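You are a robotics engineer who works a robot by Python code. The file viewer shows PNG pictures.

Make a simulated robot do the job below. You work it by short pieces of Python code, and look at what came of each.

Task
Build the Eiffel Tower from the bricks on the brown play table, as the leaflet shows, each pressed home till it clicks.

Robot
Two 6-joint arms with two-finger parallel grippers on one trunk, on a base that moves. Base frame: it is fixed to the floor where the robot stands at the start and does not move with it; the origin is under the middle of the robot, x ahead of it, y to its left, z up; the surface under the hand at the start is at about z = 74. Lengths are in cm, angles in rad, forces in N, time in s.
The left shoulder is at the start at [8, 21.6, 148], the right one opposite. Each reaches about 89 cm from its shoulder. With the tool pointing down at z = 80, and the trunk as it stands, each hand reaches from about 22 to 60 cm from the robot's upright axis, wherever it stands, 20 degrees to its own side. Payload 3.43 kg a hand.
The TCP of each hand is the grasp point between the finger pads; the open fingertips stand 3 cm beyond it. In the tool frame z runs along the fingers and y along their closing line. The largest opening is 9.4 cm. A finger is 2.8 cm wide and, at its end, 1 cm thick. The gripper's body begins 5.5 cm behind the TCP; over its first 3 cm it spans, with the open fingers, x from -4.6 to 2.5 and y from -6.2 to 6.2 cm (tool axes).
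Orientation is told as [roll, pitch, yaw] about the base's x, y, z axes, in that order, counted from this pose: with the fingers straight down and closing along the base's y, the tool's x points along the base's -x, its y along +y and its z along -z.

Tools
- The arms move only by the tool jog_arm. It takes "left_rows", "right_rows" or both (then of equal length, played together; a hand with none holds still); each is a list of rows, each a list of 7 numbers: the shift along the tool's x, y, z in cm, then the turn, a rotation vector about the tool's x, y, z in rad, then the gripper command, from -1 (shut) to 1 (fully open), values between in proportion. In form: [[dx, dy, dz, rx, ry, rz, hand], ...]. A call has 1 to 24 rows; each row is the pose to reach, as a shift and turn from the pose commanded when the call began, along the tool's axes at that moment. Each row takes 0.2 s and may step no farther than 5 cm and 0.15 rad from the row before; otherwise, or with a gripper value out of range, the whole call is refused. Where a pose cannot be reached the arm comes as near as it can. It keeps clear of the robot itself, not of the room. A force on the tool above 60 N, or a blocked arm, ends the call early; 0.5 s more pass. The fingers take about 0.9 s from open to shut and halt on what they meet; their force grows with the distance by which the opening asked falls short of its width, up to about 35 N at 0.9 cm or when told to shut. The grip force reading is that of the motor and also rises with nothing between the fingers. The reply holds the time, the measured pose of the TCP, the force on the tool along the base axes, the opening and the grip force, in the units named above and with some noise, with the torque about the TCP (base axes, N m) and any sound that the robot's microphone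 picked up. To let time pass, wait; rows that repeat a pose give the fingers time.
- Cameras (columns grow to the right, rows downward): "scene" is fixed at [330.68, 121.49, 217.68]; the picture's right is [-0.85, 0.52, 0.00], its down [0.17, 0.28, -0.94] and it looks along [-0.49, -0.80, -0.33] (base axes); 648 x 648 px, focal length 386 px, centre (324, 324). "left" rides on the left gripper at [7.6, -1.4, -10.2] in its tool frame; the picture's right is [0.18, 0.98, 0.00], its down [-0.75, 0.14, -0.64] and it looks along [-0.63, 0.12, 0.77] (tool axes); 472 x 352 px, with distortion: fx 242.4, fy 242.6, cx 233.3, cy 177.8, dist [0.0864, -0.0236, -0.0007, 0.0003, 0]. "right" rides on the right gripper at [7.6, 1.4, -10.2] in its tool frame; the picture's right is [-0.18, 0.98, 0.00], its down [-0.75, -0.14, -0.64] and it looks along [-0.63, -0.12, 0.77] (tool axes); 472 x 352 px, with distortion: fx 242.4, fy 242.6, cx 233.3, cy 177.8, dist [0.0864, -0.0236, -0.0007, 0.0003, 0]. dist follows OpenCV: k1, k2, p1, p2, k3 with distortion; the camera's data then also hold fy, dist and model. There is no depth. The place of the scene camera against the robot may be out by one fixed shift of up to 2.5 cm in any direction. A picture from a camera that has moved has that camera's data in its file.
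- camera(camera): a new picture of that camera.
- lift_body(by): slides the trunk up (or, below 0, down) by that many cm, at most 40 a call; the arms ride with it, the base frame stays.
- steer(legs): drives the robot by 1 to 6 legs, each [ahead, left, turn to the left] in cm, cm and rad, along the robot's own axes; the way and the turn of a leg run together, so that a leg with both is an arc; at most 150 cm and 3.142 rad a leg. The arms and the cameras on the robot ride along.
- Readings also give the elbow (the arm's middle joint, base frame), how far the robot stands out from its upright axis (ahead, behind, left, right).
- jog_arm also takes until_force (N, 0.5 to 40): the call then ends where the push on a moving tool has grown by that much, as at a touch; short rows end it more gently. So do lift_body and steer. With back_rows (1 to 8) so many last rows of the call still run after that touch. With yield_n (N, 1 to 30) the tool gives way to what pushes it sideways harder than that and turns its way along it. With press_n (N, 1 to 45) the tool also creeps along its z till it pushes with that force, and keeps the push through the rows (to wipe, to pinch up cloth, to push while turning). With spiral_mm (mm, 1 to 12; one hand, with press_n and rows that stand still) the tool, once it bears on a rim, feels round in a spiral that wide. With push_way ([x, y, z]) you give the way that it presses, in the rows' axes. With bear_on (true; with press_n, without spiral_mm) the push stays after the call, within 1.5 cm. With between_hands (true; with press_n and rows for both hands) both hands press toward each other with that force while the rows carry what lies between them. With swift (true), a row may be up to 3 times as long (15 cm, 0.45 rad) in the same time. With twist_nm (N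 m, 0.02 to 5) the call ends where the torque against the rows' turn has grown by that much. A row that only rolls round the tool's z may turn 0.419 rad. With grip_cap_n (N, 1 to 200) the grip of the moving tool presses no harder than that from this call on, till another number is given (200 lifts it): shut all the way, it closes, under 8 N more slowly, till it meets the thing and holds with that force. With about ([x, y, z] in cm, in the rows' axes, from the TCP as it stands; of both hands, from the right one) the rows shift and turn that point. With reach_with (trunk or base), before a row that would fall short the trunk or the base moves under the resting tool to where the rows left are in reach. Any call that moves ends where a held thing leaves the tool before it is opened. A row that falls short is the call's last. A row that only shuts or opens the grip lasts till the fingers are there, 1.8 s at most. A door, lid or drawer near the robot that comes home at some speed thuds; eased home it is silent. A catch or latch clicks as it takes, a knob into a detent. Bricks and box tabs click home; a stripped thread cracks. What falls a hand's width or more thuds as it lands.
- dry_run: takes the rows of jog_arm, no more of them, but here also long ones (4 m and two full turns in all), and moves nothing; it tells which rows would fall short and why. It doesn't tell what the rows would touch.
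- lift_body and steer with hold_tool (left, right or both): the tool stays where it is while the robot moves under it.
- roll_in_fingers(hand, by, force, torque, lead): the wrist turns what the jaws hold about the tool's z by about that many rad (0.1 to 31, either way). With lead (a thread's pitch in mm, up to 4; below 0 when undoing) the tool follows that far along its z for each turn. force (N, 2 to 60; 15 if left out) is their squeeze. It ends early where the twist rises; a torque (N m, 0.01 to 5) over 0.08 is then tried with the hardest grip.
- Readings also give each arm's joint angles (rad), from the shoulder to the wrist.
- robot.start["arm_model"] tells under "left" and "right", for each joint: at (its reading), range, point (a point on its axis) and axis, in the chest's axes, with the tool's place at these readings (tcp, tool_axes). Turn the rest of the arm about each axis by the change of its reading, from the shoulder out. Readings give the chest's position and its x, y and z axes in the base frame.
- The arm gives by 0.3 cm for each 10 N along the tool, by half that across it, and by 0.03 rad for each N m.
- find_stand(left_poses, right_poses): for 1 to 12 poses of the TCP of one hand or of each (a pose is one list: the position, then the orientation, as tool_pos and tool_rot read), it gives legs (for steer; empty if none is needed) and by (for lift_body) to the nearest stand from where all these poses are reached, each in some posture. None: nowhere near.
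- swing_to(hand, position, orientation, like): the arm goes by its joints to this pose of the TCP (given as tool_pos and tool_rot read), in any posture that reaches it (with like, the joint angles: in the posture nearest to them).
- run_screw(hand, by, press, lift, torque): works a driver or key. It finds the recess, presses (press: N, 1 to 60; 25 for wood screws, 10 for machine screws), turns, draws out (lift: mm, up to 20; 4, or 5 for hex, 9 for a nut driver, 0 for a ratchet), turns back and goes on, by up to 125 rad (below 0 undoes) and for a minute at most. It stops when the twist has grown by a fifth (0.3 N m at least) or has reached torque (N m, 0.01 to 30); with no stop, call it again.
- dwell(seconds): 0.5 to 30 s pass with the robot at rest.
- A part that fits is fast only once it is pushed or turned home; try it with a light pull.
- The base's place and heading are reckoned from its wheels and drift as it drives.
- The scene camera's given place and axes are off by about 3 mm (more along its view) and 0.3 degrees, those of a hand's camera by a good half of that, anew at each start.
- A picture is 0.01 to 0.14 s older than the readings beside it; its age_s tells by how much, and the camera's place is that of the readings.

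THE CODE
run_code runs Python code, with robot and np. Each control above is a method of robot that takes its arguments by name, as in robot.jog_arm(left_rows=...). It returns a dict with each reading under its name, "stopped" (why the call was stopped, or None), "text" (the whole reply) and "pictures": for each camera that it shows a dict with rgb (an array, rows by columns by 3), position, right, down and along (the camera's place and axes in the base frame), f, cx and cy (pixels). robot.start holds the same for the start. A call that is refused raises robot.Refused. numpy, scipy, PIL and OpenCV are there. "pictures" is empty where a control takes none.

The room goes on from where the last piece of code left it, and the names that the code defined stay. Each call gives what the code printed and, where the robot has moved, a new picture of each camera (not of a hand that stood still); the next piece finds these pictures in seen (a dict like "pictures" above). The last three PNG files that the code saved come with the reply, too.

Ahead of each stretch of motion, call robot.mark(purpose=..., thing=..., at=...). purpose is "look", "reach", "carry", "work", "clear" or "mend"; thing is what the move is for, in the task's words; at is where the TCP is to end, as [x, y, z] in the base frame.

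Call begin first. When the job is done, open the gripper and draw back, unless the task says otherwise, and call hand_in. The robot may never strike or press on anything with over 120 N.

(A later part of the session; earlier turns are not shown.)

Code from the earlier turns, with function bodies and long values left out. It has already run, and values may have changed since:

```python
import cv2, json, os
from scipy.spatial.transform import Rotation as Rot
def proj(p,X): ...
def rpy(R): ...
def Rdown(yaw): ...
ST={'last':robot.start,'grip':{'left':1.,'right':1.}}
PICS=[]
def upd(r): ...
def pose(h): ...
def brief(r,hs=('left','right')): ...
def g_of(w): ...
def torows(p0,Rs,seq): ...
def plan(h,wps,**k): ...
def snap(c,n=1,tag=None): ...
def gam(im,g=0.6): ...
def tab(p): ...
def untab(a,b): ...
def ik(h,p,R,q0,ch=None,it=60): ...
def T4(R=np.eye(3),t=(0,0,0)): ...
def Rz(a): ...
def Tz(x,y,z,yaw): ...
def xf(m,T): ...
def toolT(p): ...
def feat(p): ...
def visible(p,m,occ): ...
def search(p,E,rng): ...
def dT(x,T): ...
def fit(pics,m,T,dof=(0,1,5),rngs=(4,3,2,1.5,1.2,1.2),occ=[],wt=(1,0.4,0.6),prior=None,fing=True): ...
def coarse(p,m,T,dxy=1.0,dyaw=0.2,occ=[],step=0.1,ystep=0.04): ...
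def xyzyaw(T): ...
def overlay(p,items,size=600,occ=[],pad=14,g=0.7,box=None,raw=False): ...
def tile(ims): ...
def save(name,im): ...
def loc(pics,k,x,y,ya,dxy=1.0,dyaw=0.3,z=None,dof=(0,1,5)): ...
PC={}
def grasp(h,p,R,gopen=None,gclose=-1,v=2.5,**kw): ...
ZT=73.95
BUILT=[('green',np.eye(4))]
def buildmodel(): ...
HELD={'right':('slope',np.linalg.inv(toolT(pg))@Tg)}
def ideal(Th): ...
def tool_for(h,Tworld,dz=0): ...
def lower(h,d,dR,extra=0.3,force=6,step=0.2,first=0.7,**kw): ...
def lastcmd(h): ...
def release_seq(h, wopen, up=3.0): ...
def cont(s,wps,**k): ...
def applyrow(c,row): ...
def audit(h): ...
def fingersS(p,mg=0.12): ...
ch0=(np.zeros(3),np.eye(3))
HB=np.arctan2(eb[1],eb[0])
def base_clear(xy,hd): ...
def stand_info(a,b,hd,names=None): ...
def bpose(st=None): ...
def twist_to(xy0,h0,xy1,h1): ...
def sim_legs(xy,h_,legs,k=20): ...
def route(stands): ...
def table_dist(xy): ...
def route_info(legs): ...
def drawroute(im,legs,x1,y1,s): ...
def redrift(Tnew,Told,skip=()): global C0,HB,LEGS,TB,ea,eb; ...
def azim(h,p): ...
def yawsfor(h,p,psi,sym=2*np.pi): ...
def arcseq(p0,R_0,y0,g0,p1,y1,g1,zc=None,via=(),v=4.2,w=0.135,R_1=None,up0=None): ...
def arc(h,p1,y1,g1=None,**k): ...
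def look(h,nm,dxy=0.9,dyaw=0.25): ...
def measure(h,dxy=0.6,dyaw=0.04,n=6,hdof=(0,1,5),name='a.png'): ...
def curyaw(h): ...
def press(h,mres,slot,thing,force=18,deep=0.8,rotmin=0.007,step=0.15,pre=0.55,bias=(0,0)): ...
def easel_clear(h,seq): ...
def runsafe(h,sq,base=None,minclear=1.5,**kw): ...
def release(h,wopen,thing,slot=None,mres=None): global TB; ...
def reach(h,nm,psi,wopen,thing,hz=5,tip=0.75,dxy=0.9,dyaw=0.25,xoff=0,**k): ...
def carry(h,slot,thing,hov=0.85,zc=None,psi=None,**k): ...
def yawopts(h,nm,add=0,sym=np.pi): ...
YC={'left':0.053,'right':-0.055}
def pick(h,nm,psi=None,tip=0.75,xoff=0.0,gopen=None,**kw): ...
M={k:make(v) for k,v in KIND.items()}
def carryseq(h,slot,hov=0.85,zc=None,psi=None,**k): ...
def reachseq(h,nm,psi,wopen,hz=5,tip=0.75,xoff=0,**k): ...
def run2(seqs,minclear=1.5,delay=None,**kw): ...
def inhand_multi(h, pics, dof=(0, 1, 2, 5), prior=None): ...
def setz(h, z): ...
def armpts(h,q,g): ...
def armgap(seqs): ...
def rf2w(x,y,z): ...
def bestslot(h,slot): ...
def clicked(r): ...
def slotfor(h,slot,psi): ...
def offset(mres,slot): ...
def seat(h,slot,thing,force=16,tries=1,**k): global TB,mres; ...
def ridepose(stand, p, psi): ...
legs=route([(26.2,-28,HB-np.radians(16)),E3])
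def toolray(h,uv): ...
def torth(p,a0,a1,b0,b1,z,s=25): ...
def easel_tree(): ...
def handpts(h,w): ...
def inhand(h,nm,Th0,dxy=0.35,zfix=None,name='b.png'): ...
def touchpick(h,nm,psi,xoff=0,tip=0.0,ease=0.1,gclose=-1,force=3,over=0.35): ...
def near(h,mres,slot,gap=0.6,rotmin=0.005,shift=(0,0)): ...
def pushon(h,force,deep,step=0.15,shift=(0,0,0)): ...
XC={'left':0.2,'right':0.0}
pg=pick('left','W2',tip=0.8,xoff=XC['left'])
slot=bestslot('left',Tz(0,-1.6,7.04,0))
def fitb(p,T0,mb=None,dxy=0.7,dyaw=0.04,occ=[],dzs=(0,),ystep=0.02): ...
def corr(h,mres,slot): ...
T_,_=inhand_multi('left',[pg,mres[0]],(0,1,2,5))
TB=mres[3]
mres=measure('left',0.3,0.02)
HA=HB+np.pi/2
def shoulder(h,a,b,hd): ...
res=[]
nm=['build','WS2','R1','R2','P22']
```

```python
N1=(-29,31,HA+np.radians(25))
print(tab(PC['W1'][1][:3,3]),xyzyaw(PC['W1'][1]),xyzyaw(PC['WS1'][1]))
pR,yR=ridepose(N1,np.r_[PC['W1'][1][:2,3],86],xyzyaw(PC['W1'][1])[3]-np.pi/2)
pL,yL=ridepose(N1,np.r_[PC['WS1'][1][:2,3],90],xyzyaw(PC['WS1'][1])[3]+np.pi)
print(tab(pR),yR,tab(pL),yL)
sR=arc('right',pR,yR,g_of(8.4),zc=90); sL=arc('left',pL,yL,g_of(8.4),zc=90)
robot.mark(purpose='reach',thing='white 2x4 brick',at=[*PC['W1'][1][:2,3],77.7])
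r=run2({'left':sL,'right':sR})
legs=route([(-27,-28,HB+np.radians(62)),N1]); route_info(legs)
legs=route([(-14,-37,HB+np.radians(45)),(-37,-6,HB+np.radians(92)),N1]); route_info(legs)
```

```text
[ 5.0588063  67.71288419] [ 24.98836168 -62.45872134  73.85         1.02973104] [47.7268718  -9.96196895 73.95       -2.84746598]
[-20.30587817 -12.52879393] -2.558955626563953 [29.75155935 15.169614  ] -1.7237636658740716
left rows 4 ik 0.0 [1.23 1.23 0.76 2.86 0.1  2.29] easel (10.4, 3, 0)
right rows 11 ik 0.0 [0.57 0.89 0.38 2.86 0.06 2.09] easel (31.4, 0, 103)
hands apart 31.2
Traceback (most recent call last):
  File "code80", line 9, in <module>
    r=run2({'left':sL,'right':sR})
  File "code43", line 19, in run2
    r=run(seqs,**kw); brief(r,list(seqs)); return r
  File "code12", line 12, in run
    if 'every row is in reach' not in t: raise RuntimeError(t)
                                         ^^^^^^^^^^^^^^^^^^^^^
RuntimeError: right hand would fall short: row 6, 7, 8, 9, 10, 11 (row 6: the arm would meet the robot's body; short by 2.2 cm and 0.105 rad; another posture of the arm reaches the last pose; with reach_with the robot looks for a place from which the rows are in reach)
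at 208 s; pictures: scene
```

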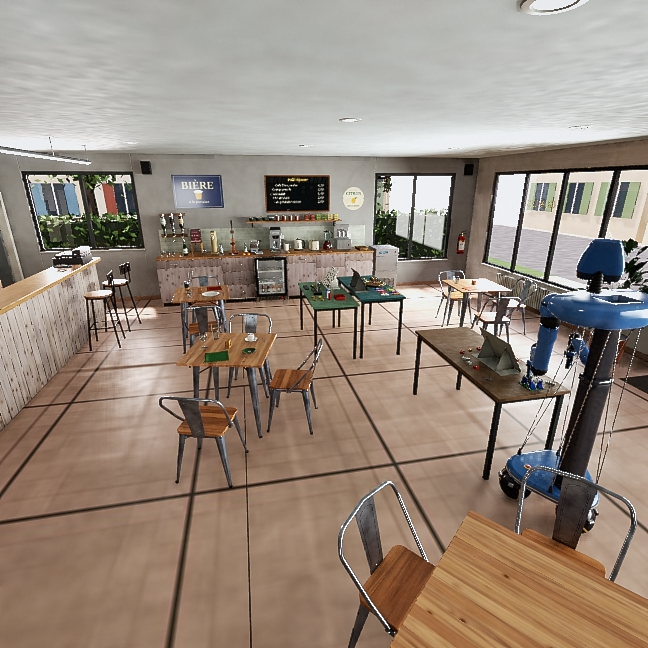

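```python
N1=(-31,24.5,HA+np.radians(24)); stand_info(*N1,['build','W1','WS1','P44'])
pR,yR=ridepose(N1,np.r_[PC['W1'][1][:2,3],86],xyzyaw(PC['W1'][1])[3]-np.pi/2)
pL,yL=ridepose(N1,np.r_[PC['WS1'][1][:2,3],90],xyzyaw(PC['WS1'][1])[3]+np.pi)
sR=arc('right',pR,yR,g_of(8.4),zc=90.3,via=[rf2w(33,-44,88.5)]); sL=arc('left',pL,yL,g_of(8.4),zc=90)
robot.mark(purpose='reach',thing='white 2x4 brick',at=[*PC['W1'][1][:2,3],77.7])
r=run2({'left':sL,'right':sR})
legs=route([(-26,-30,HB+np.radians(62)),N1]); route_info(legs)
```

```text
stand -31 24.5 114 clear 11.8
   {'build': ([56.0, -10.0], 58, 49), 'WS1': ([41.0, -3.0], 41, 38), 'W1': ([15.0, -54.0], 76, 33), 'P44': ([18.0, -70.0], 92, 49)}
left rows 4 ik 0.0 [1.23 1.23 0.78 2.86 0.11 2.14] easel (12.4, 3, 10)
right rows 11 ik 0.0 [0.52 1.06 0.53 2.86 0.06 2.07] easel (31.4, 0, 103)
hands apart 31.9
t=210.6 stopped=None
 left pos [60.97, -18.51, 89.84] rot [-0.001, 0.004, -1.705] F [-0.9, 1.1, -0.6] T [-0.03, 0.01, 0.01] open 8.39 gf 0.0
 right pos [22.46, 23.87, 85.84] rot [0.003, 0.001, -2.545] F [-0.1, -0.7, 0.5] T [0.03, 0.01, 0.0] open 8.4 gf 0.1
  left joints allow a turn about the tool's z of: [3.84, -2.094]
  right joints allow a turn about the tool's z of: [3.665, -2.269]
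legs [[-31.11, -46.99, 1.09], [-3.2, -56.56, 0.91]] base-leg clear 5.0 axis-table 27.4
  left z 90 [[24.0, 13.0], [22.0, 6.0], [19.0, 0.0], [14.0, -5.0], [9.0, -7.0], [7.0, -2.0], [7.0, 2.0], [7.0, 7.0], [8.0, 11.0]]
  right z 86 [[-28.0, -11.0], [-35.0, -3.0], [-38.0, 7.0], [-39.0, 17.0], [-37.0, 28.0], [-29.0, 42.0], [-19.0, 54.0], [-6.0, 63.0], [5.0, 68.0]]
  axis [[25.0, -29.0], [12.0, -34.0], [-2.0, -36.0], [-16.0, -34.0], [-27.0, -28.0], [-33.0, -14.0], [-35.0, -0.0], [-34.0, 14.0], [-31.0, 25.0]]
at 211 s; pictures: scene, right, left
```

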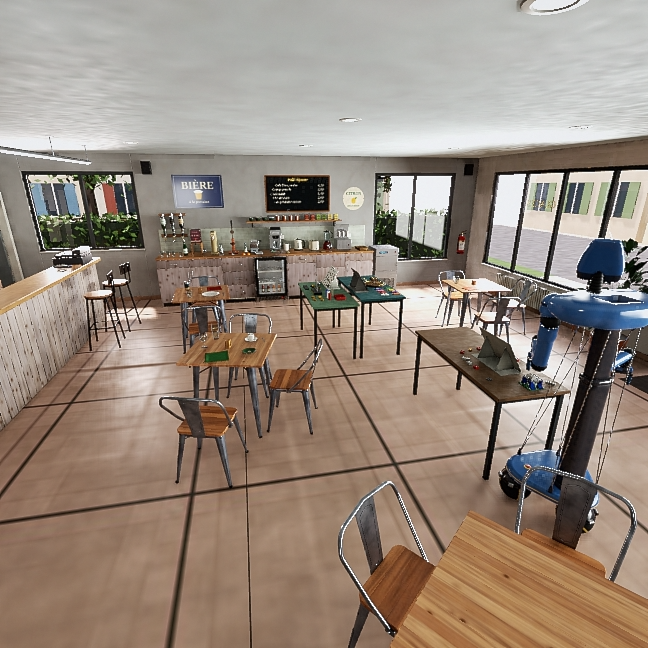

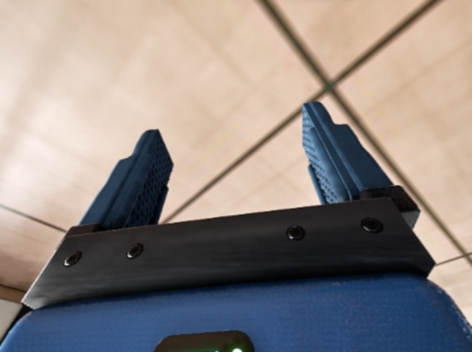

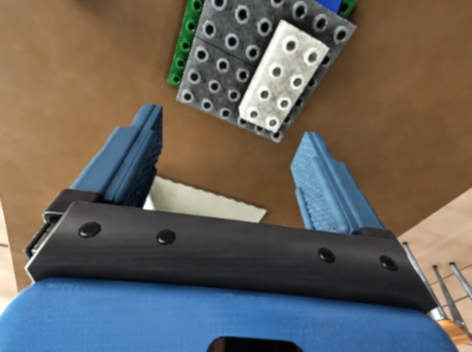

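```python
pl=snap('left',4,'before N1'); Tq,info=fitb(pl,TB,dxy=0.6); print(xyzyaw(Tq).round(3),info); TB=Tz(*xyzyaw(Tq)[:2],ZT,xyzyaw(Tq)[3])
legs=route([(-28,-31,HB+np.radians(62)),N1]); print([round(base_clear(*t),1) for t in sim_legs(*bpose(),legs)[::3]])
r=upd(robot.steer(legs=legs)); brief(r); print(r['robot x, y, heading'],tab(r['robot x, y, heading'][:2]),np.degrees(r['robot x, y, heading'][2]-HA),r['chest position'])
pk=look('right','W1',1.8,0.12); os.replace('a.png','b.png')
pkL=look('left','WS1',1.8,0.12)
Tq,info=fitb(pkL,TB,dxy=1.6); print(xyzyaw(Tq).round(3),info,(xyzyaw(Tq)-xyzyaw(TB)).round(3))
save('c.png',overlay(pkL,[(buildmodel(),Tq)],600,raw=True))
```

```text
[ 62.519 -15.927  74.073   1.195] {'rms': 0.37, 'n': 1208, 'w': 413.0, 'sd': array([0.01 , 0.016, 0.019]), 'tilt': array([0.    , 0.0003])}
[np.float64(5.1), np.float64(6.1), np.float64(7.2), np.float64(8.9), np.float64(10.8), np.float64(13.0), np.float64(15.3), np.float64(14.9), np.float64(13.5), np.float64(12.5), np.float64(11.9), np.float64(11.4), np.float64(11.3), np.float64(11.8)]
t=218.8 stopped=None
 left pos [48.81, -8.98, 89.82] rot [-0.002, 0.004, 0.29] F [0.4, 0.3, -0.1] T [0.03, 0.04, 0.01] open 8.39 gf 0.1
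 right pos [25.93, -61.39, 85.78] rot [0.002, 0.001, -0.55] F [-0.6, 0.6, -0.5] T [0.02, -0.02, -0.02] open 8.4 gf 0.1
  cut short: leg 1
[6.63, -8.15, 0.062] [-30.82864109  23.00765209] 23.6311842110966 [6.99, -8.19, 138.97]
W1 [ 23.821 -62.273  73.95    1.009] {'rms': 0.35, 'n': 323, 'w': 118.0, 'sd': array([0.01 , 0.011, 0.005])} moved [-1.17  0.19  0.1  -0.02]
WS1 [ 47.908 -10.228  73.95   -2.863] {'rms': 0.43, 'n': 236, 'w': 64.0, 'sd': array([0.014, 0.018, 0.007])} moved [ 0.18 -0.27  0.   -0.02]
[ 62.729 -16.703  73.971   1.176] {'rms': 0.35, 'n': 691, 'w': 317.0, 'sd': array([0.026, 0.015, 0.039]), 'tilt': array([ 0.0009, -0.0035])} [ 0.21  -0.775  0.021 -0.019]
at 219 s; pictures: scene, right, left, b.png, a.png, c.png
```

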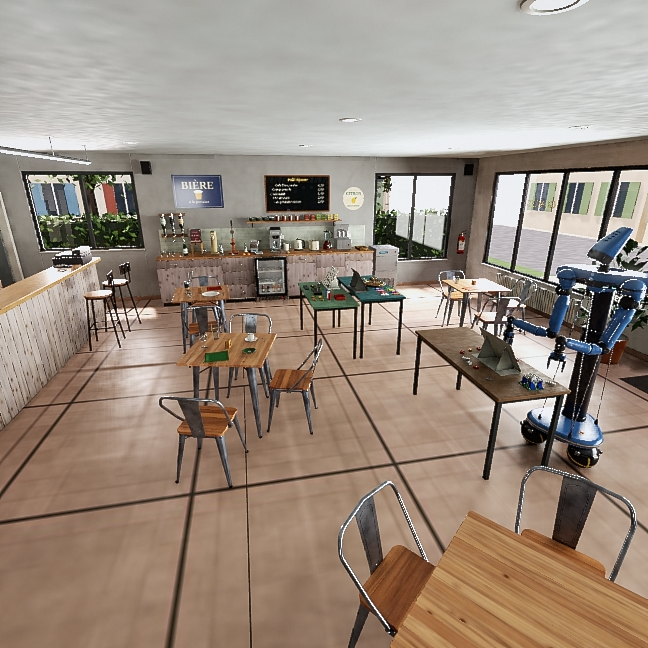

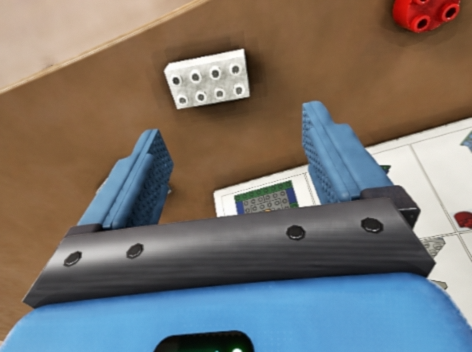

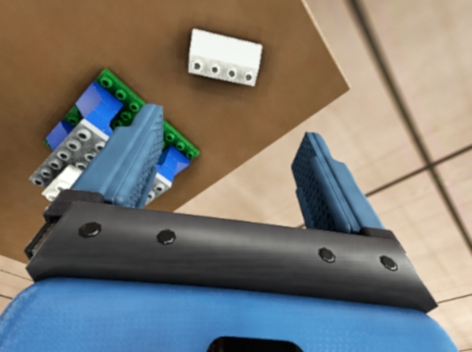

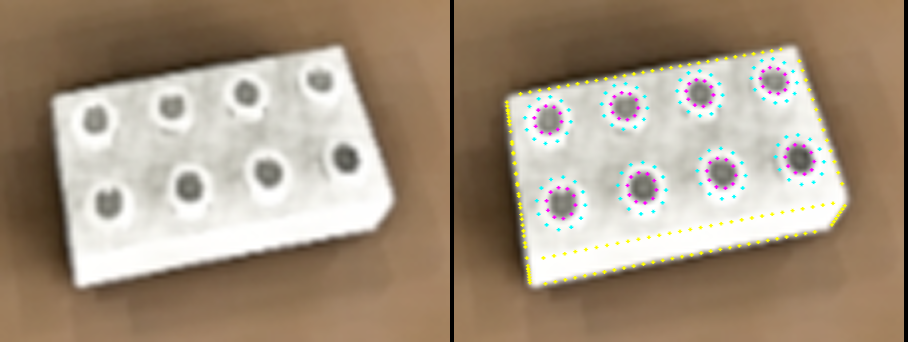

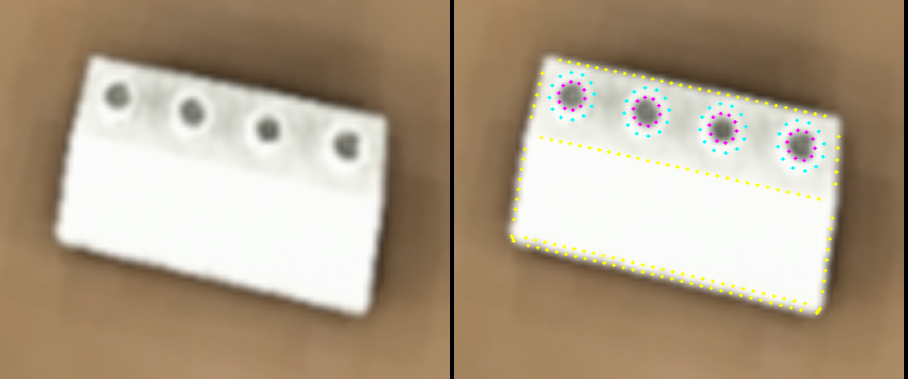

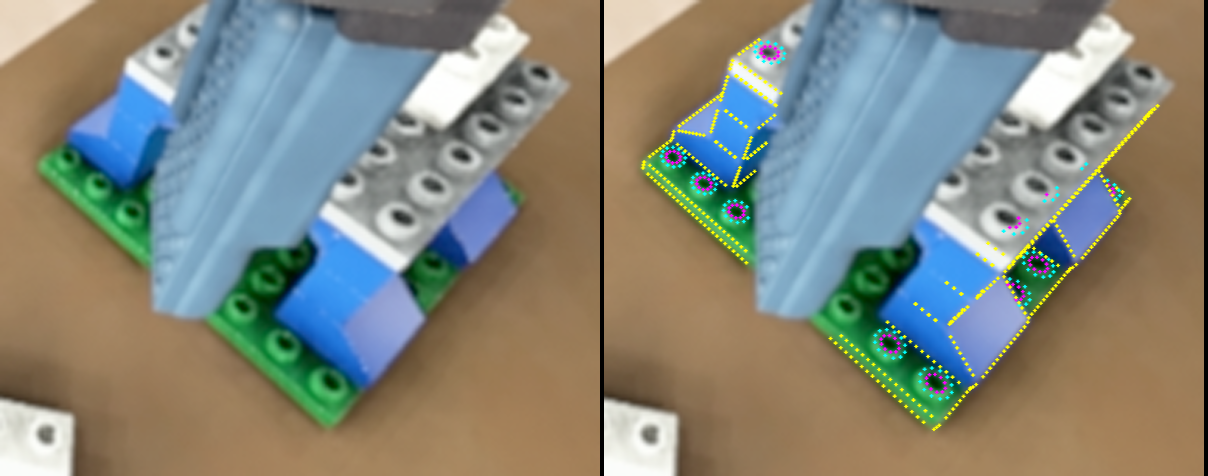

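```python
import inspect
print(xyzyaw(Tq), xyzyaw(TB))
```

```text
[ 62.72879887 -16.70267223  73.9707018    1.17585436] [ 62.51869373 -15.9272323   73.95         1.19453693]
at 219 s; pictures: none, as the robot has not moved
```

```python
print(XC,YC, list(PC), [(k,xyzyaw(T).round(2)) for k,T in BUILT], list(M))
```

```text
{'left': 0.2, 'right': 0.0} {'left': 0.02, 'right': -0.08} ['S1', 'W1', 'G1', 'B4', 'S3', 'B1', 'B2', 'G2', 'P22', 'WS1', 'S2', 'A2', 'A1', 'S4', 'W2', 'R1', 'WS2', 'R2', 'B3'] [('green', array([0., 0., 0., 0.])), ('slope', array([4.8 , 3.2 , 0.64, 0.  ])), ('slope', array([ 4.8 , -3.2 ,  0.64,  0.  ])), ('slope', array([-4.8 ,  3.2 ,  0.64,  3.14])), ('slope', array([-4.8 , -3.2 ,  0.64,  3.14])), ('b12', array([-4.  ,  3.2 ,  2.56,  3.14])), ('b12', array([-4.  , -3.2 ,  2.56,  3.14])), ('b12', array([4.  , 3.2 , 2.56, 0.  ])), ('b12', array([ 4.  , -3.2 ,  2.56,  0.  ])), ('arch', array([ 0.  , -4.  ,  4.48,  0.  ])), ('arch', array([0.  , 4.  , 4.48, 0.  ])), ('p36', array([2.4, 0. , 6.4, 0. ])), ('p36', array([-2.4,  0. ,  6.4,  0. ])), ('b24', array([ 0.  , -1.6 ,  7.04,  0.  ]))] ['green', 'slope', 'b12', 'arch', 'p36', 'b24', 'ws', 'p44', 'b22', 'round', 'p22']
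at 219 s; pictures: none, as the robot has not moved
```

```python
D=redrift(Tq,TB,skip=('W1','WS1')); print(D.round(3), xyzyaw(TB), bpose(), tab(bpose()[0]), np.degrees(bpose()[1]-HB))
print([(i,p['cam'],p['tag']) for i,p in enumerate(PICS)])
ps=snap('scene',3,'N1 scene'); pl=snap('left',3,'N1 left'); pr=snap('right',3,'N1 right')
save('a.png',cv2.resize(ps['rgb'],None,fx=1.5,fy=1.5,interpolation=cv2.INTER_CUBIC))
save('b.png',tile([cv2.resize(gam(pl['rgb'],0.75),None,fx=1.5,fy=1.5)[::-1,::-1],cv2.resize(gam(pr['rgb'],0.75),None,fx=1.5,fy=1.5)[::-1,::-1]]))
print(ST['last']['text'])
```

```text
[[ 1.     0.019  0.     0.519]
 [-0.019  1.     0.     0.39 ]
 [ 0.     0.     1.     0.   ]
 [ 0.     0.     0.     1.   ]] [ 62.72879887 -16.70267223  73.95         1.17585436] (array([ 6.63, -8.15]), 0.062) [-31.07275796  23.38868058] 114.70161672023711
[(0, 'right', 'leaf1'), (1, 'right', 'leaf2'), (2, 'right', 'leaf3'), (3, 'right', 'survey'), (4, 'scene', 'scene'), (5, 'right', 'survey2'), (6, 'right', 'survey3'), (7, 'right', 'S1 hover'), (8, 'right', 'S1 gripped'), (9, 'right', 'hover'), (10, 'right', 'hover'), (11, 'right', 'hover'), (12, 'right', 'after S1'), (13, 'right', 'B4 hover'), (14, 'right', 'gripped'), (15, 'left', 'corner'), (16, 'left', None), (17, 'scene', None), (18, 'left', 'E1 left'), (19, 'right', 'E1 right'), (20, 'left', 'S3 hover'), (21, 'left', 'gripped'), (22, 'left', 'hover'), (23, 'left', 'hover'), (24, 'left', 'S2 hover'), (25, 'left', 'gripped'), (26, 'left', 'hover'), (27, 'left', 'hover'), (28, 'left', 'toS4'), (29, 'left', 'E2 left'), (30, 'left', 'S4 hover'), (31, 'left', 'R1 hover'), (32, 'left', 'P22 hover'), (33, 'left', 'G2 hover'), (34, 'left', 'S4 hover'), (35, 'left', 'gripped'), (36, 'left', 'hover'), (37, 'left', 'hover'), (38, 'left',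 'hover'), (39, 'left', 'B3 hover'), (40, 'right', 'hover'), (41, 'right', None), (42, 'left', 'gripped'), (43, 'right', 'hover'), (44, 'right', 'hover'), (45, 'left', 'hover'), (46, 'left', 'hover'), (47, 'left', 'hover'), (48, 'left', 'B2 hover'), (49, 'left', 'gripped'), (50, 'left', 'hover'), (51, 'left', 'hover'), (52, 'left', 'hover'), (53, 'left', 'B1 hover'), (54, 'right', 'A1 hover'), (55, 'left', 'gripped'), (56, 'left', 'hover'), (57, 'left', 'hover'), (58, 'left', 'easel look'), (59, 'left', 'A2 hover'), (60, 'left', 'gripped'), (61, 'left', 'hover'), (62, 'left', 'hover'), (63, 'left', 'G2 hover'), (64, 'right', 'A1 hover'), (65, 'right', 'gripped'), (66, 'right', 'hover'), (67, 'right', 'hover'), (68, 'right', 'hover'), (69, 'left', 'G2 hover'), (70, 'right', 'G1 hover'), (71, 'right', 'gripped'), (72, 'left', 'gripped'), (73, 'left', 'gripped'), (74, 'left', 'gripped'), (75, 'right', 'hover'), (76, 'right', 'hover'), (77, 'right', 'hover'), (78, 'left', 'hover'), (79, 'left', 'hover'), (80, 'left', 'hover'), (81, 'left', 'hover'), (82, 'left', 'hover'), (83, 'left', 'W2 hover'), (84, 'left', 'gripped'), (85, 'left', 'hover'), (86, 'left', 'hover'), (87, 'left', 'hover'), (88, 'left', 'hover'), (89, 'left', 'before N1'), (90, 'right', 'W1 hover'), (91, 'left', 'WS1 hover')]
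clock: 218.8
left_tool_pos: [48.81, -8.98, 89.82]
left_tool_rot: [-0.002, 0.004, 0.29]
left_force: [0.4, 0.3, -0.1]
left_torque: [0.03, 0.04, 0.01]
left_opening: 8.39
left_gripper_force: 0.1
left_joint angles: [-0.635, 0.194, 0.0, 1.684, 0.003, -1.881, 0.862]
left_elbow: [22.39, 7.93, 104.17]
right_tool_pos: [25.93, -61.39, 85.78]
right_tool_rot: [0.002, 0.001, -0.55]
right_force: [-0.6, 0.6, -0.5]
right_torque: [0.02, -0.02, -0.02]
right_opening: 8.4
right_gripper_force: 0.1
right_joint angles: [1.346, -0.052, 0.0, 1.855, 0.002, -1.806, -0.731]
right_elbow: [16.7, -30.86, 102.66]
trunk travel left (down, up): [-72.2, 11.8]
robot x, y, heading: [6.63, -8.15, 0.062]
stands out: [47.1, 36.6, 35.9, 59.7]
chest position: [6.99, -8.19, 138.97]
chest axes: [[0.998, 0.0638, 0.0], [-0.0638, 0.998, -0.0007], [0.0, 0.0007, 1.0]]
cut short: leg 1
at 219 s; pictures: a.png, b.png
```

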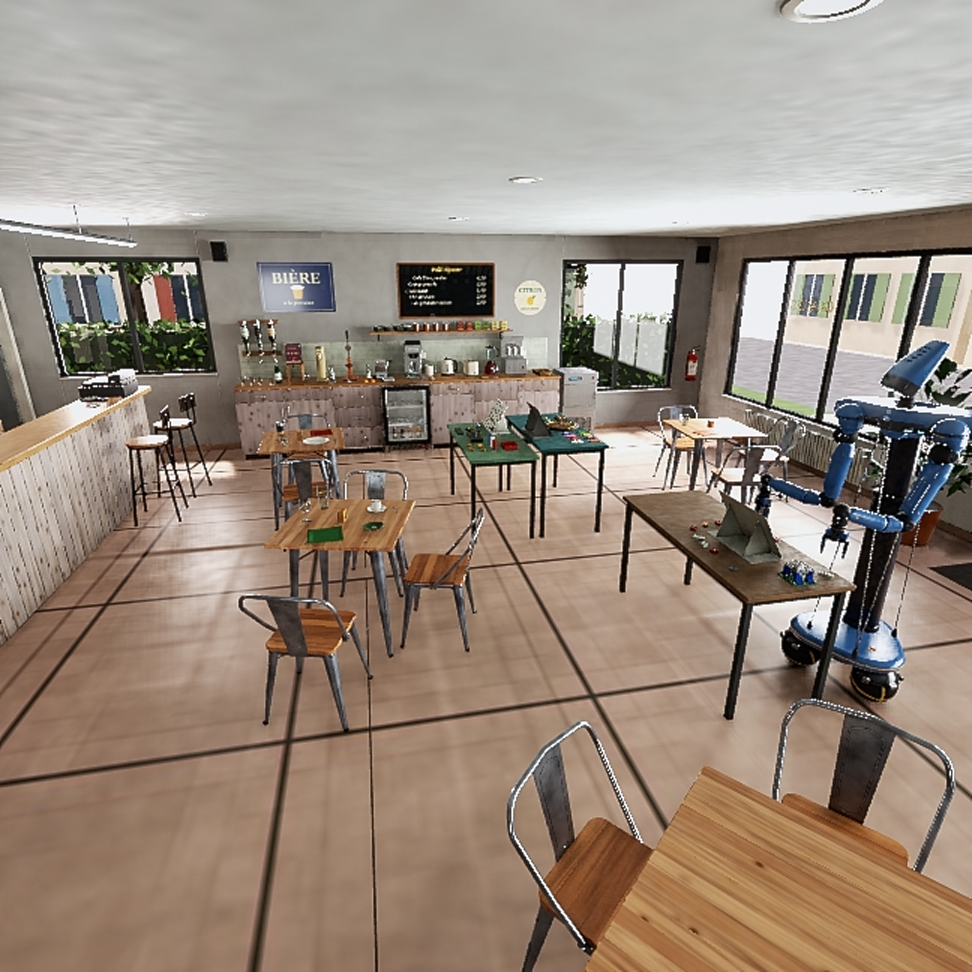

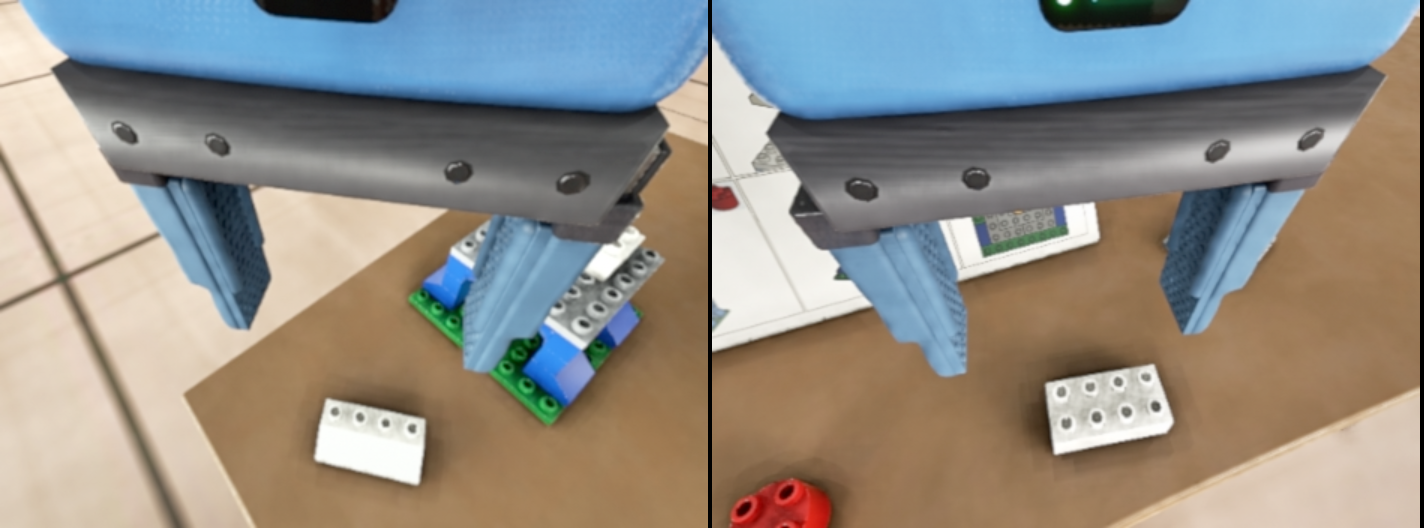

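```python
def pickplan(h,nm,psi=None,tip=0.75,xoff=0.0,v=2.5):
    k,Tw=PC[nm]; ya=xyzyaw(Tw)[3]
    if psi is None: psi=ya+np.pi/2*np.round((curyaw(h)-ya)/(np.pi/2))
    R=Rdown(psi); p=Tw[:3,3]+[0,0,3+tip]+R[:,0]*xoff; g=ST['grip'][h]
    return plan(h,[(p,R,g)],v=v),p,R,g
def afterpick(h,nm,p,R,name='b.png'):
    k,Tw=PC[nm]; pg=snap(h,5,'gripped'); Tt=toolT(pg)
    Th=ideal(np.linalg.inv(T4(R,p))@Tw); Th[1,3]=YC[h]
    T0=Tt@Th; T0=Tz(*T0[:2,3],Tw[2,3],xyzyaw(T0)[3])
    T0=coarse(pg,M[k],T0,0.35,0.0,step=0.05)
    Tg,info=fit(pg,M[k],T0,rngs=(2,1.5,1.2,1.2)); Tg2,i2=fit(pg,M[k],Tg,dof=(0,1,2,5),rngs=(2,1.5,1.2,1.2))
    Th=np.linalg.inv(Tt)@Tg; HELD[h]=(k,Th)
    print(h,'in hand',Th[:3,3].round(3),'turn',Rot.from_matrix(Th[:3,:3]@ideal(Th)[:3,:3].T).as_rotvec().round(3),info,'\n z free',(np.linalg.inv(Tt)@Tg2)[:3,3].round(3),i2)
    save(name,overlay(pg,[(M[k],Tg)],450,raw=True,pad=25)); return pg
PG={}
sl,pL,RL,gl=pickplan('left','WS1',xoff=XC['left'],v=2.8); sr,pR,RR_,gr=pickplan('right','W1',xoff=XC['right'])
n=max(len(sl),len(sr)); print(len(sl),len(sr),pL,pR,rpy(RL),rpy(RR_))
sl=sl+[sl[-1]]*(n-len(sl)); sr=sr+[sr[-1]]*(n-len(sr))
sl+=[(pL,RL,gl),(pL,RL,-1),(pL,RL,-1)]; sr+=[(pR,RR_,gr),(pR,RR_,-1),(pR,RR_,-1)]
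print(armgap({'left':sl,'right':sr}))
robot.mark(purpose='reach',thing='white 2x4 brick and white slope',at=pR.tolist())
r=run2({'left':sl,'right':sr})
PG['right']=afterpick('right','W1',pR,RR_,'a.png'); PG['left']=afterpick('left','WS1',pL,RL,'b.png')
```

```text
6 5 [ 47.71577347 -10.28301199  77.7       ] [ 23.82058227 -62.27335017  77.7       ] [0.        0.        0.2782205] [ 0.          0.         -0.56190449]
(23.0, 0, (np.int64(112), np.int64(125)))
left rows 9 ik 0.0 [1.19 1.33 0.91 2.86 0.16 2.11] easel (16.0, 5, 107)
right rows 9 ik 0.0 [0.46 1.1  0.74 2.86 0.24 2.22] easel (10.0, 3, 103)
hands apart 57.2
t=221.6 stopped=None
 left pos [47.61, -10.33, 77.68] rot [0.0, 0.003, 0.281] F [0.3, 0.3, -0.1] T [-0.03, -0.01, 0.01] open 6.24 gf 34.1
 right pos [23.8, -62.24, 77.84] rot [0.006, 0.004, -0.56] F [0.5, 1.0, 0.6] T [0.05, -0.01, 0.03] open 6.24 gf 35.4
  left_mean force: [0.08, -0.06, -0.18]
  right_mean force: [-0.03, 0.02, 0.32]
  left joints allow a turn about the tool's z of: [3.84, -2.094]
  right joints allow a turn about the tool's z of: [3.665, -2.094]
right in hand [-0.243 -0.083  3.909] turn [ 0.003 -0.003  0.002] {'rms': 0.28, 'n': 265, 'w': 113.0, 'sd': array([0.009, 0.011, 0.004])} 
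 z free [-0.252 -0.084  3.923] {'rms': 0.28, 'n': 265, 'w': 113.0, 'sd': array([0.021, 0.021, 0.045, 0.004])}
left in hand [-0.255  0.031  3.826] turn [-0.004 -0.004 -0.007] {'rms': 0.35, 'n': 208, 'w': 76.0, 'sd': array([0.01 , 0.018, 0.005])} 
 z free [-0.15   0.015  3.66 ] {'rms': 0.21, 'n': 208, 'w': 102.0, 'sd': array([0.026, 0.02 , 0.045, 0.004])}
at 222 s; pictures: scene, right, left, a.png, b.png
```

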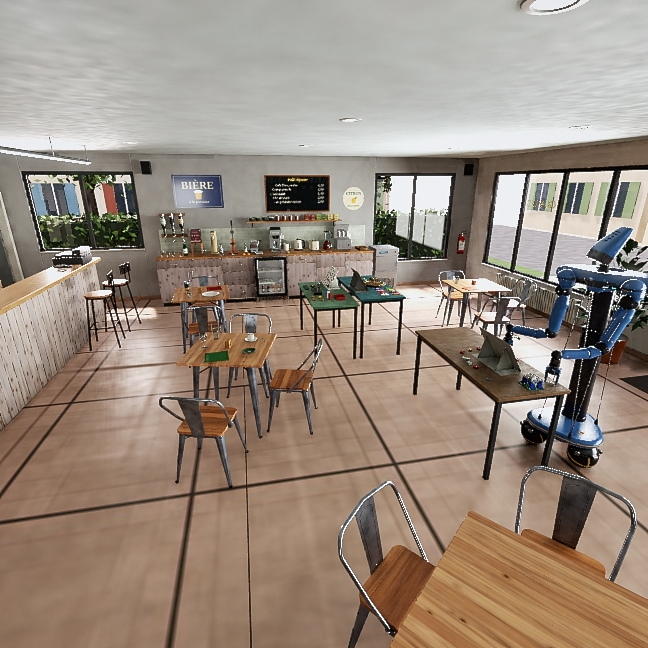

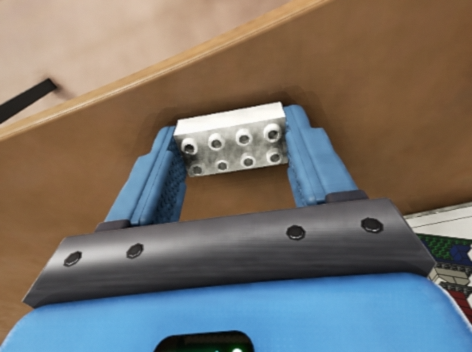

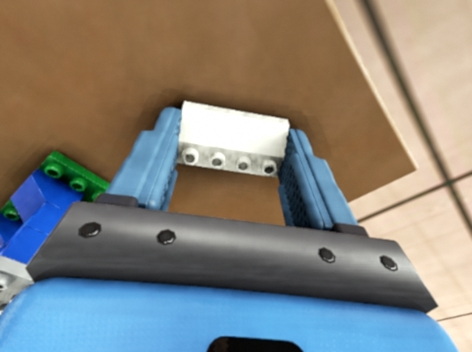

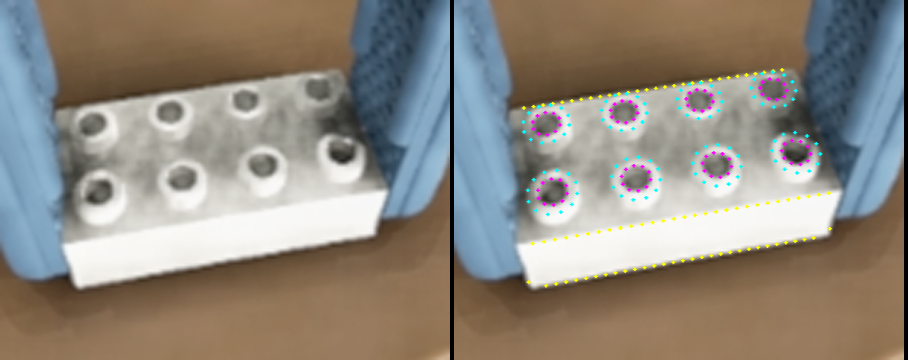

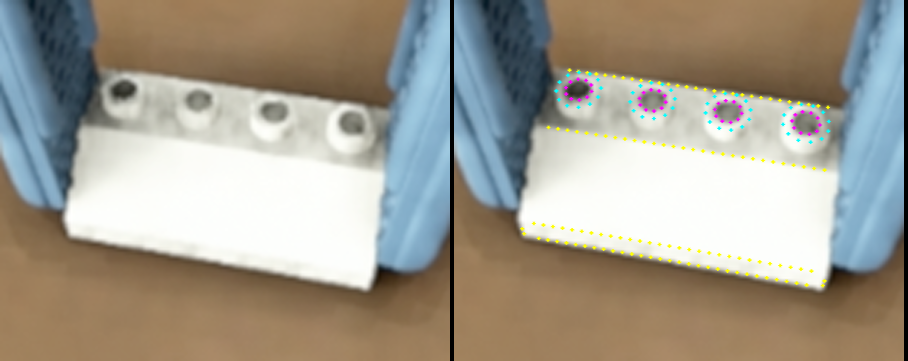

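```python
sW1=slotfor('right',Tz(0,1.6,7.04,0),-0.39); print(xyzyaw(sW1))
sR=carryseq('right',Tz(0,0.12,0,0)@sW1,hov=2.7,zc=89.0,via=[untab(7,36)])
pw=np.array([52.,7.,90.]); sL=arc('left',pw,0.85,zc=88)
print(armgap({'left':sL,'right':sR}))
hp,hR=tool_for('right',TB@sW1,0); print(hp)
robot.mark(purpose='carry',thing='white 2x4 brick',at=hp.tolist())
r=run2({'left':sL,'right':sR})
mres=measure('right',0.7,0.04)
print(offset(mres,sW1))
```

```text
[0.   1.6  7.04 0.  ]
right yaw -0.56 -0.39
(7.8, 17, (np.int64(112), np.int64(112)))
[ 61.05939301 -15.91644523  84.8986434 ]
left rows 8 ik 0.0 [1.19 1.26 0.77 2.86 0.1  1.98] easel (19.3, 0, 80)
right rows 18 ik 0.0 [0.45 0.76 0.32 2.86 0.1  2.21] easel (8.5, 13, 0)
hands apart 24.7
Traceback (most recent call last):
  File "code88", line 7, in <module>
    r=run2({'left':sL,'right':sR})
  File "code43", line 19, in run2
    r=run(seqs,**kw); brief(r,list(seqs)); return r
  File "code12", line 12, in run
    if 'every row is in reach' not in t: raise RuntimeError(t)
                                         ^^^^^^^^^^^^^^^^^^^^^
RuntimeError: right hand would fall short: row 5, 6, 7, 8, 9, 10, 11, 12, 13, 14, 15, 16, 17, 18 (row 5: the arm would meet the robot's body; short by 0.7 cm and 0.0 rad; the last pose is in reach with the trunk moved by -5.0 cm; with reach_with the robot looks for a place from which the rows are in reach)
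at 222 s; pictures: scene
```

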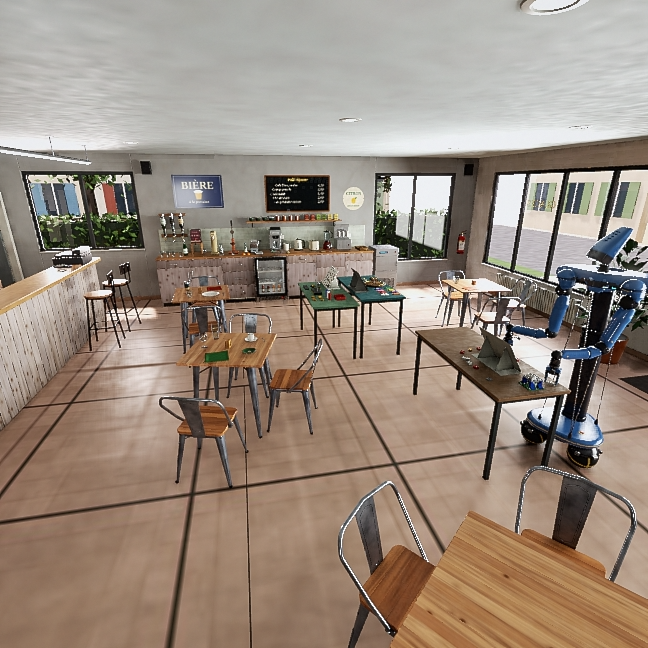

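```python
def drys(seqs):
    n=max(len(s) for s in seqs.values()); seqs={h:s+[s[-1]]*(n-len(s)) for h,s in seqs.items()}
    if n>24:
        idx=np.unique(np.linspace(0,n-1,24).round().astype(int)); seqs={h:[s[i] for i in idx] for h,s in seqs.items()}
    return robot.dry_run(**{h+'_rows':torows(*pose(h),s) for h,s in seqs.items()})['text']
sh=rf2w(8,-21.6,0)[:2]; print(sh,tab(sh))
hp,hR=tool_for('right',TB@Tz(0,0.12,0,0)@sW1,2.7)
for via in ([np.r_[pose('right')[0][:2],82],np.r_[untab(10,54),83.5],np.r_[untab(11,34),87],np.r_[hp[:2],89.5]],
            [np.r_[pose('right')[0][:2],82],np.r_[untab(9,56),83],np.r_[untab(10,36),86],np.r_[untab(17,17),89.5],np.r_[hp[:2],89]]):
    sR=arc('right',hp,-0.39,via=via,zc=0)
    print([ (round(float(np.linalg.norm(p[:2]-sh))),tab(p).round(0).tolist(),round(p[2],1)) for p,R,g in sR])
    print(drys({'right':sR}), easel_clear('right',sR))
```

```text
[ 15.90082686 -29.24141961] [-14.81661612  39.7145516 ]
[(34, [4.0, 68.0], np.float64(79.9)), (32, [6.0, 65.0], np.float64(82.1)), (31, [7.0, 61.0], np.float64(82.7)), (29, [8.0, 57.0], np.float64(83.2)), (28, [10.0, 53.0], np.float64(83.7)), (27, [10.0, 50.0], np.float64(84.3)), (26, [10.0, 46.0], np.float64(85.0)), (26, [11.0, 42.0], np.float64(85.7)), (26, [11.0, 38.0], np.float64(86.3)), (27, [12.0, 34.0], np.float64(86.9)), (30, [13.0, 30.0], np.float64(87.4)), (33, [15.0, 26.0], np.float64(87.8)), (36, [17.0, 23.0], np.float64(88.2)), (39, [18.0, 19.0], np.float64(88.6)), (43, [20.0, 15.0], np.float64(89.0)), (46, [22.0, 12.0], np.float64(89.0)), (47, [22.0, 11.0], np.float64(87.6))]
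right hand would fall short: row 6, 7, 8, 9, 10, 11, 12, 13, 14, 15, 16, 17 (row 6: the arm would meet the robot's body; short by 3.8 cm and 0.017 rad; the last pose is in reach with the trunk moved by -5.0 cm; with reach_with the robot looks for a place from which the rows are in reach) (6.8, 11, 100)
[(34, [4.0, 68.0], np.float64(79.9)), (32, [6.0, 65.0], np.float64(82.0)), (31, [7.0, 61.0], np.float64(82.6)), (29, [8.0, 57.0], np.float64(83.0)), (27, [9.0, 53.0], np.float64(83.5)), (26, [9.0, 49.0], np.float64(84.0)), (25, [10.0, 45.0], np.float64(84.6)), (25, [10.0, 41.0], np.float64(85.2)), (25, [10.0, 37.0], np.float64(85.9)), (27, [11.0, 33.0], np.float64(86.5)), (29, [12.0, 29.0], np.float64(87.2)), (32, [14.0, 26.0], np.float64(87.9)), (35, [15.0, 22.0], np.float64(88.6)), (38, [17.0, 18.0], np.float64(89.1)), (42, [19.0, 15.0], np.float64(89.3)), (46, [22.0, 12.0], np.float64(88.9)), (47, [22.0, 11.0], np.float64(87.6))]
right hand would fall short: row 5, 6, 7, 8, 9, 10, 11, 12, 13, 14, 15, 16, 17 (row 5: the arm would meet the robot's body; short by 1.8 cm and 0.0 rad; the last pose is in reach with the trunk moved by -5.0 cm; with reach_with the robot looks for a place from which the rows are in reach) (7.9, 10, 100)
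at 222 s; pictures: scene
```

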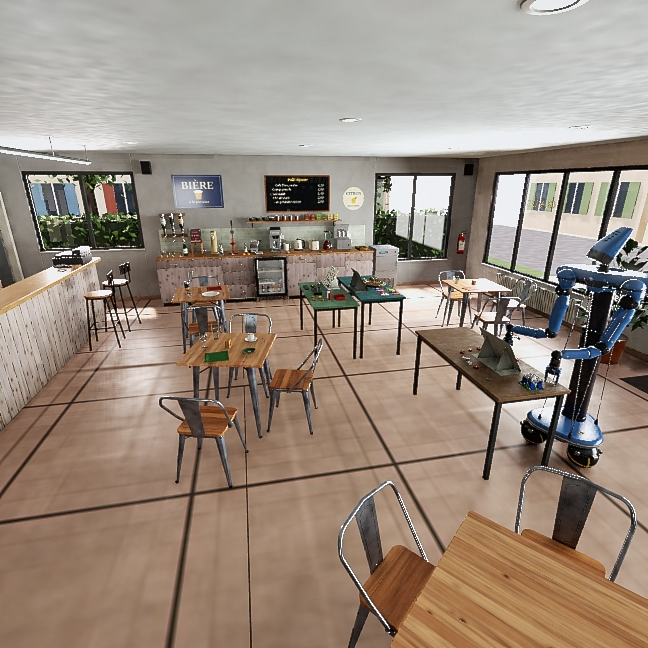

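```python
for via in ([np.r_[pose('right')[0][:2],84],np.r_[untab(13,56),87.5],np.r_[untab(16.5,42),89],np.r_[untab(18,28),89],np.r_[hp[:2],89.3]],
            [np.r_[pose('right')[0][:2],84],np.r_[untab(14,56),88],np.r_[untab(17.5,42),89.5],np.r_[untab(19,28),89.5],np.r_[hp[:2],89.3]]):
    sR=arc('right',hp,-0.39,via=via,zc=0)
    print([ (round(float(np.linalg.norm(p[:2]-sh))),tab(p).round(0).tolist(),round(float(p[2]),1)) for p,R,g in sR])
    t=drys({'right':sR}); print(t, easel_clear('right',sR))
    if 'every row' in t: break
print(armgap({'left':sL,'right':sR}))
```

```text
[(34, [4.0, 68.0], 79.9), (33, [5.0, 66.0], 83.5), (33, [8.0, 63.0], 85.2), (32, [10.0, 60.0], 86.3), (32, [12.0, 56.0], 87.1), (31, [14.0, 53.0], 87.8), (31, [15.0, 49.0], 88.3), (31, [16.0, 45.0], 88.6), (31, [16.0, 41.0], 88.9), (32, [17.0, 36.0], 89.0), (33, [18.0, 32.0], 89.0), (35, [18.0, 28.0], 89.0), (37, [19.0, 24.0], 89.1), (40, [20.0, 20.0], 89.1), (43, [21.0, 16.0], 89.2), (46, [22.0, 12.0], 89.0), (47, [22.0, 11.0], 87.6)]
right hand would fall short: row 17 (row 17: the arm would meet the other arm; short by 1.1 cm and 0.0 rad; the last pose is in reach with the trunk moved by -5.0 cm; with reach_with the robot looks for a place from which the rows are in reach) (3.9, 11, 100)
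[(34, [4.0, 68.0], 79.8), (34, [5.0, 67.0], 83.3), (33, [7.0, 64.0], 85.2), (33, [10.0, 61.0], 86.3), (32, [12.0, 58.0], 87.2), (32, [14.0, 54.0], 88.0), (32, [15.0, 51.0], 88.5), (32, [16.0, 47.0], 89.0), (32, [17.0, 43.0], 89.2), (33, [18.0, 39.0], 89.4), (33, [18.0, 35.0], 89.5), (35, [19.0, 31.0], 89.5), (36, [19.0, 27.0], 89.5), (38, [20.0, 24.0], 89.4), (41, [21.0, 20.0], 89.4), (43, [21.0, 16.0], 89.3), (46, [22.0, 12.0], 89.0), (47, [22.0, 11.0], 87.6)]
every row is in reach (3.5, 11, 103)
(7.9, 17, (np.int64(112), np.int64(112)))
at 222 s; pictures: scene
```

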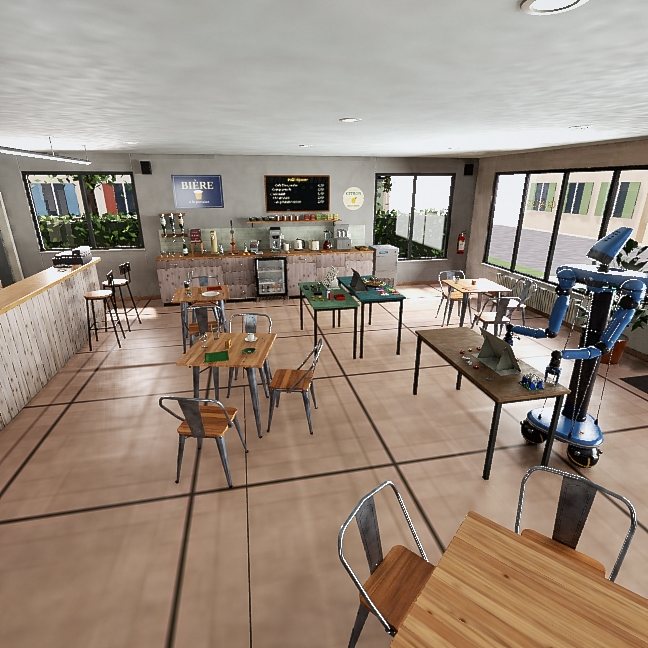

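```python
im=gam(pr['rgb'],0.75).copy()
P=np.array([np.r_[untab(a,b),z] for a,b,z in [(17.1,72.8,74),(17.1,65,74),(17.1,55,74),(17.1,50,74),(20,72.8,79.1),(23,72.8,84.4),(0,72,ZT),(0,80,ZT),(0,62,ZT),(5.6,52,ZT+1.9),(13.6,81.2,ZT+.6)]])
im=cv2.resize(im,None,fx=2,fy=2,interpolation=cv2.INTER_CUBIC)
for u,v in proj(pr,P): cv2.drawMarker(im,(int(u*2+.5),int(v*2+.5)),(255,0,255),cv2.MARKER_CROSS,12,1)
save('a.png',im[::-1,::-1])
```

```text
at 222 s; pictures: a.png
```

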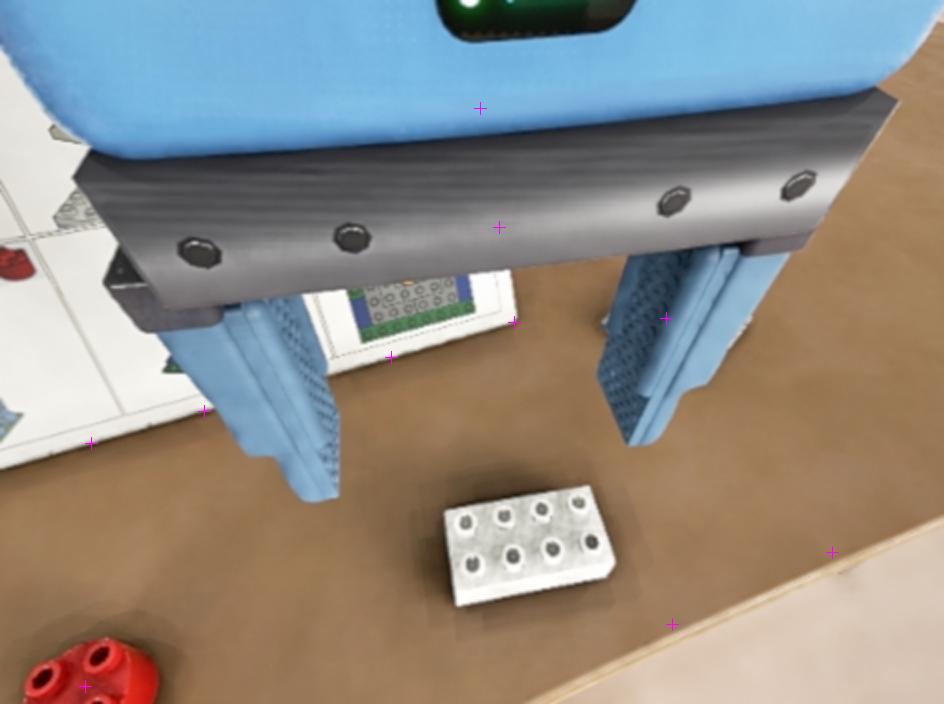

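```python
via=[np.r_[pose('right')[0][:2],84],np.r_[untab(13,56),87.5],np.r_[untab(16.5,42),89],np.r_[untab(18,28),89],np.r_[hp[:2],89.3]]
sR=arc('right',hp,-0.39,via=via,zc=0); sL=arc('left',pw,0.85,zc=88,v=3.0)
robot.mark(purpose='carry',thing='white 2x4 brick',at=(hp-[0,0,2.7]).tolist())
r=run2({'left':sL,'right':sR})
mres=measure('right',0.7,0.04)
print(offset(mres,sW1))
```

```text
left rows 10 ik 0.0 [1.19 1.26 0.77 2.86 0.1  1.98] easel (19.2, 0, 80)
right rows 17 ik 0.0 [0.45 1.03 0.55 2.86 0.1  2.21] easel (3.9, 11, 100)
hands apart 24.7
t=225.5 stopped=None
 left pos [52.05, 7.0, 90.03] rot [-0.001, -0.005, 0.844] F [-0.3, 0.0, -0.1] T [0.01, -0.02, 0.0] open 6.24 gf 35.2
 right pos [60.99, -15.92, 87.23] rot [-0.006, -0.007, -0.393] F [-1.0, 0.3, -0.3] T [0.0, -0.03, 0.01] open 6.24 gf 35.2
  left joints allow a turn about the tool's z of: [4.014, -1.92]
  right joints allow a turn about the tool's z of: [2.269, -3.665]
held [-0.246 -0.08   3.909] turn [ 0.003 -0.003  0.003] {'rms': 0.31, 'n': 265, 'w': 104.0, 'sd': array([0.008, 0.011, 0.004])}
build [ 62.441 -16.837  73.939   1.179] {'rms': 0.36, 'n': 1287, 'w': 502.0, 'sd': array([0.007, 0.01 , 0.017]), 'tilt': array([ 0.0024, -0.0025])}
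held in build [ 1.720e-01  1.356e+00  9.367e+00 -4.000e-03] tool tilt [-0.006  -0.0055]
[ 0.17187557 -0.24396691  2.32668014]
at 225 s; pictures: scene, right, left, a.png
```

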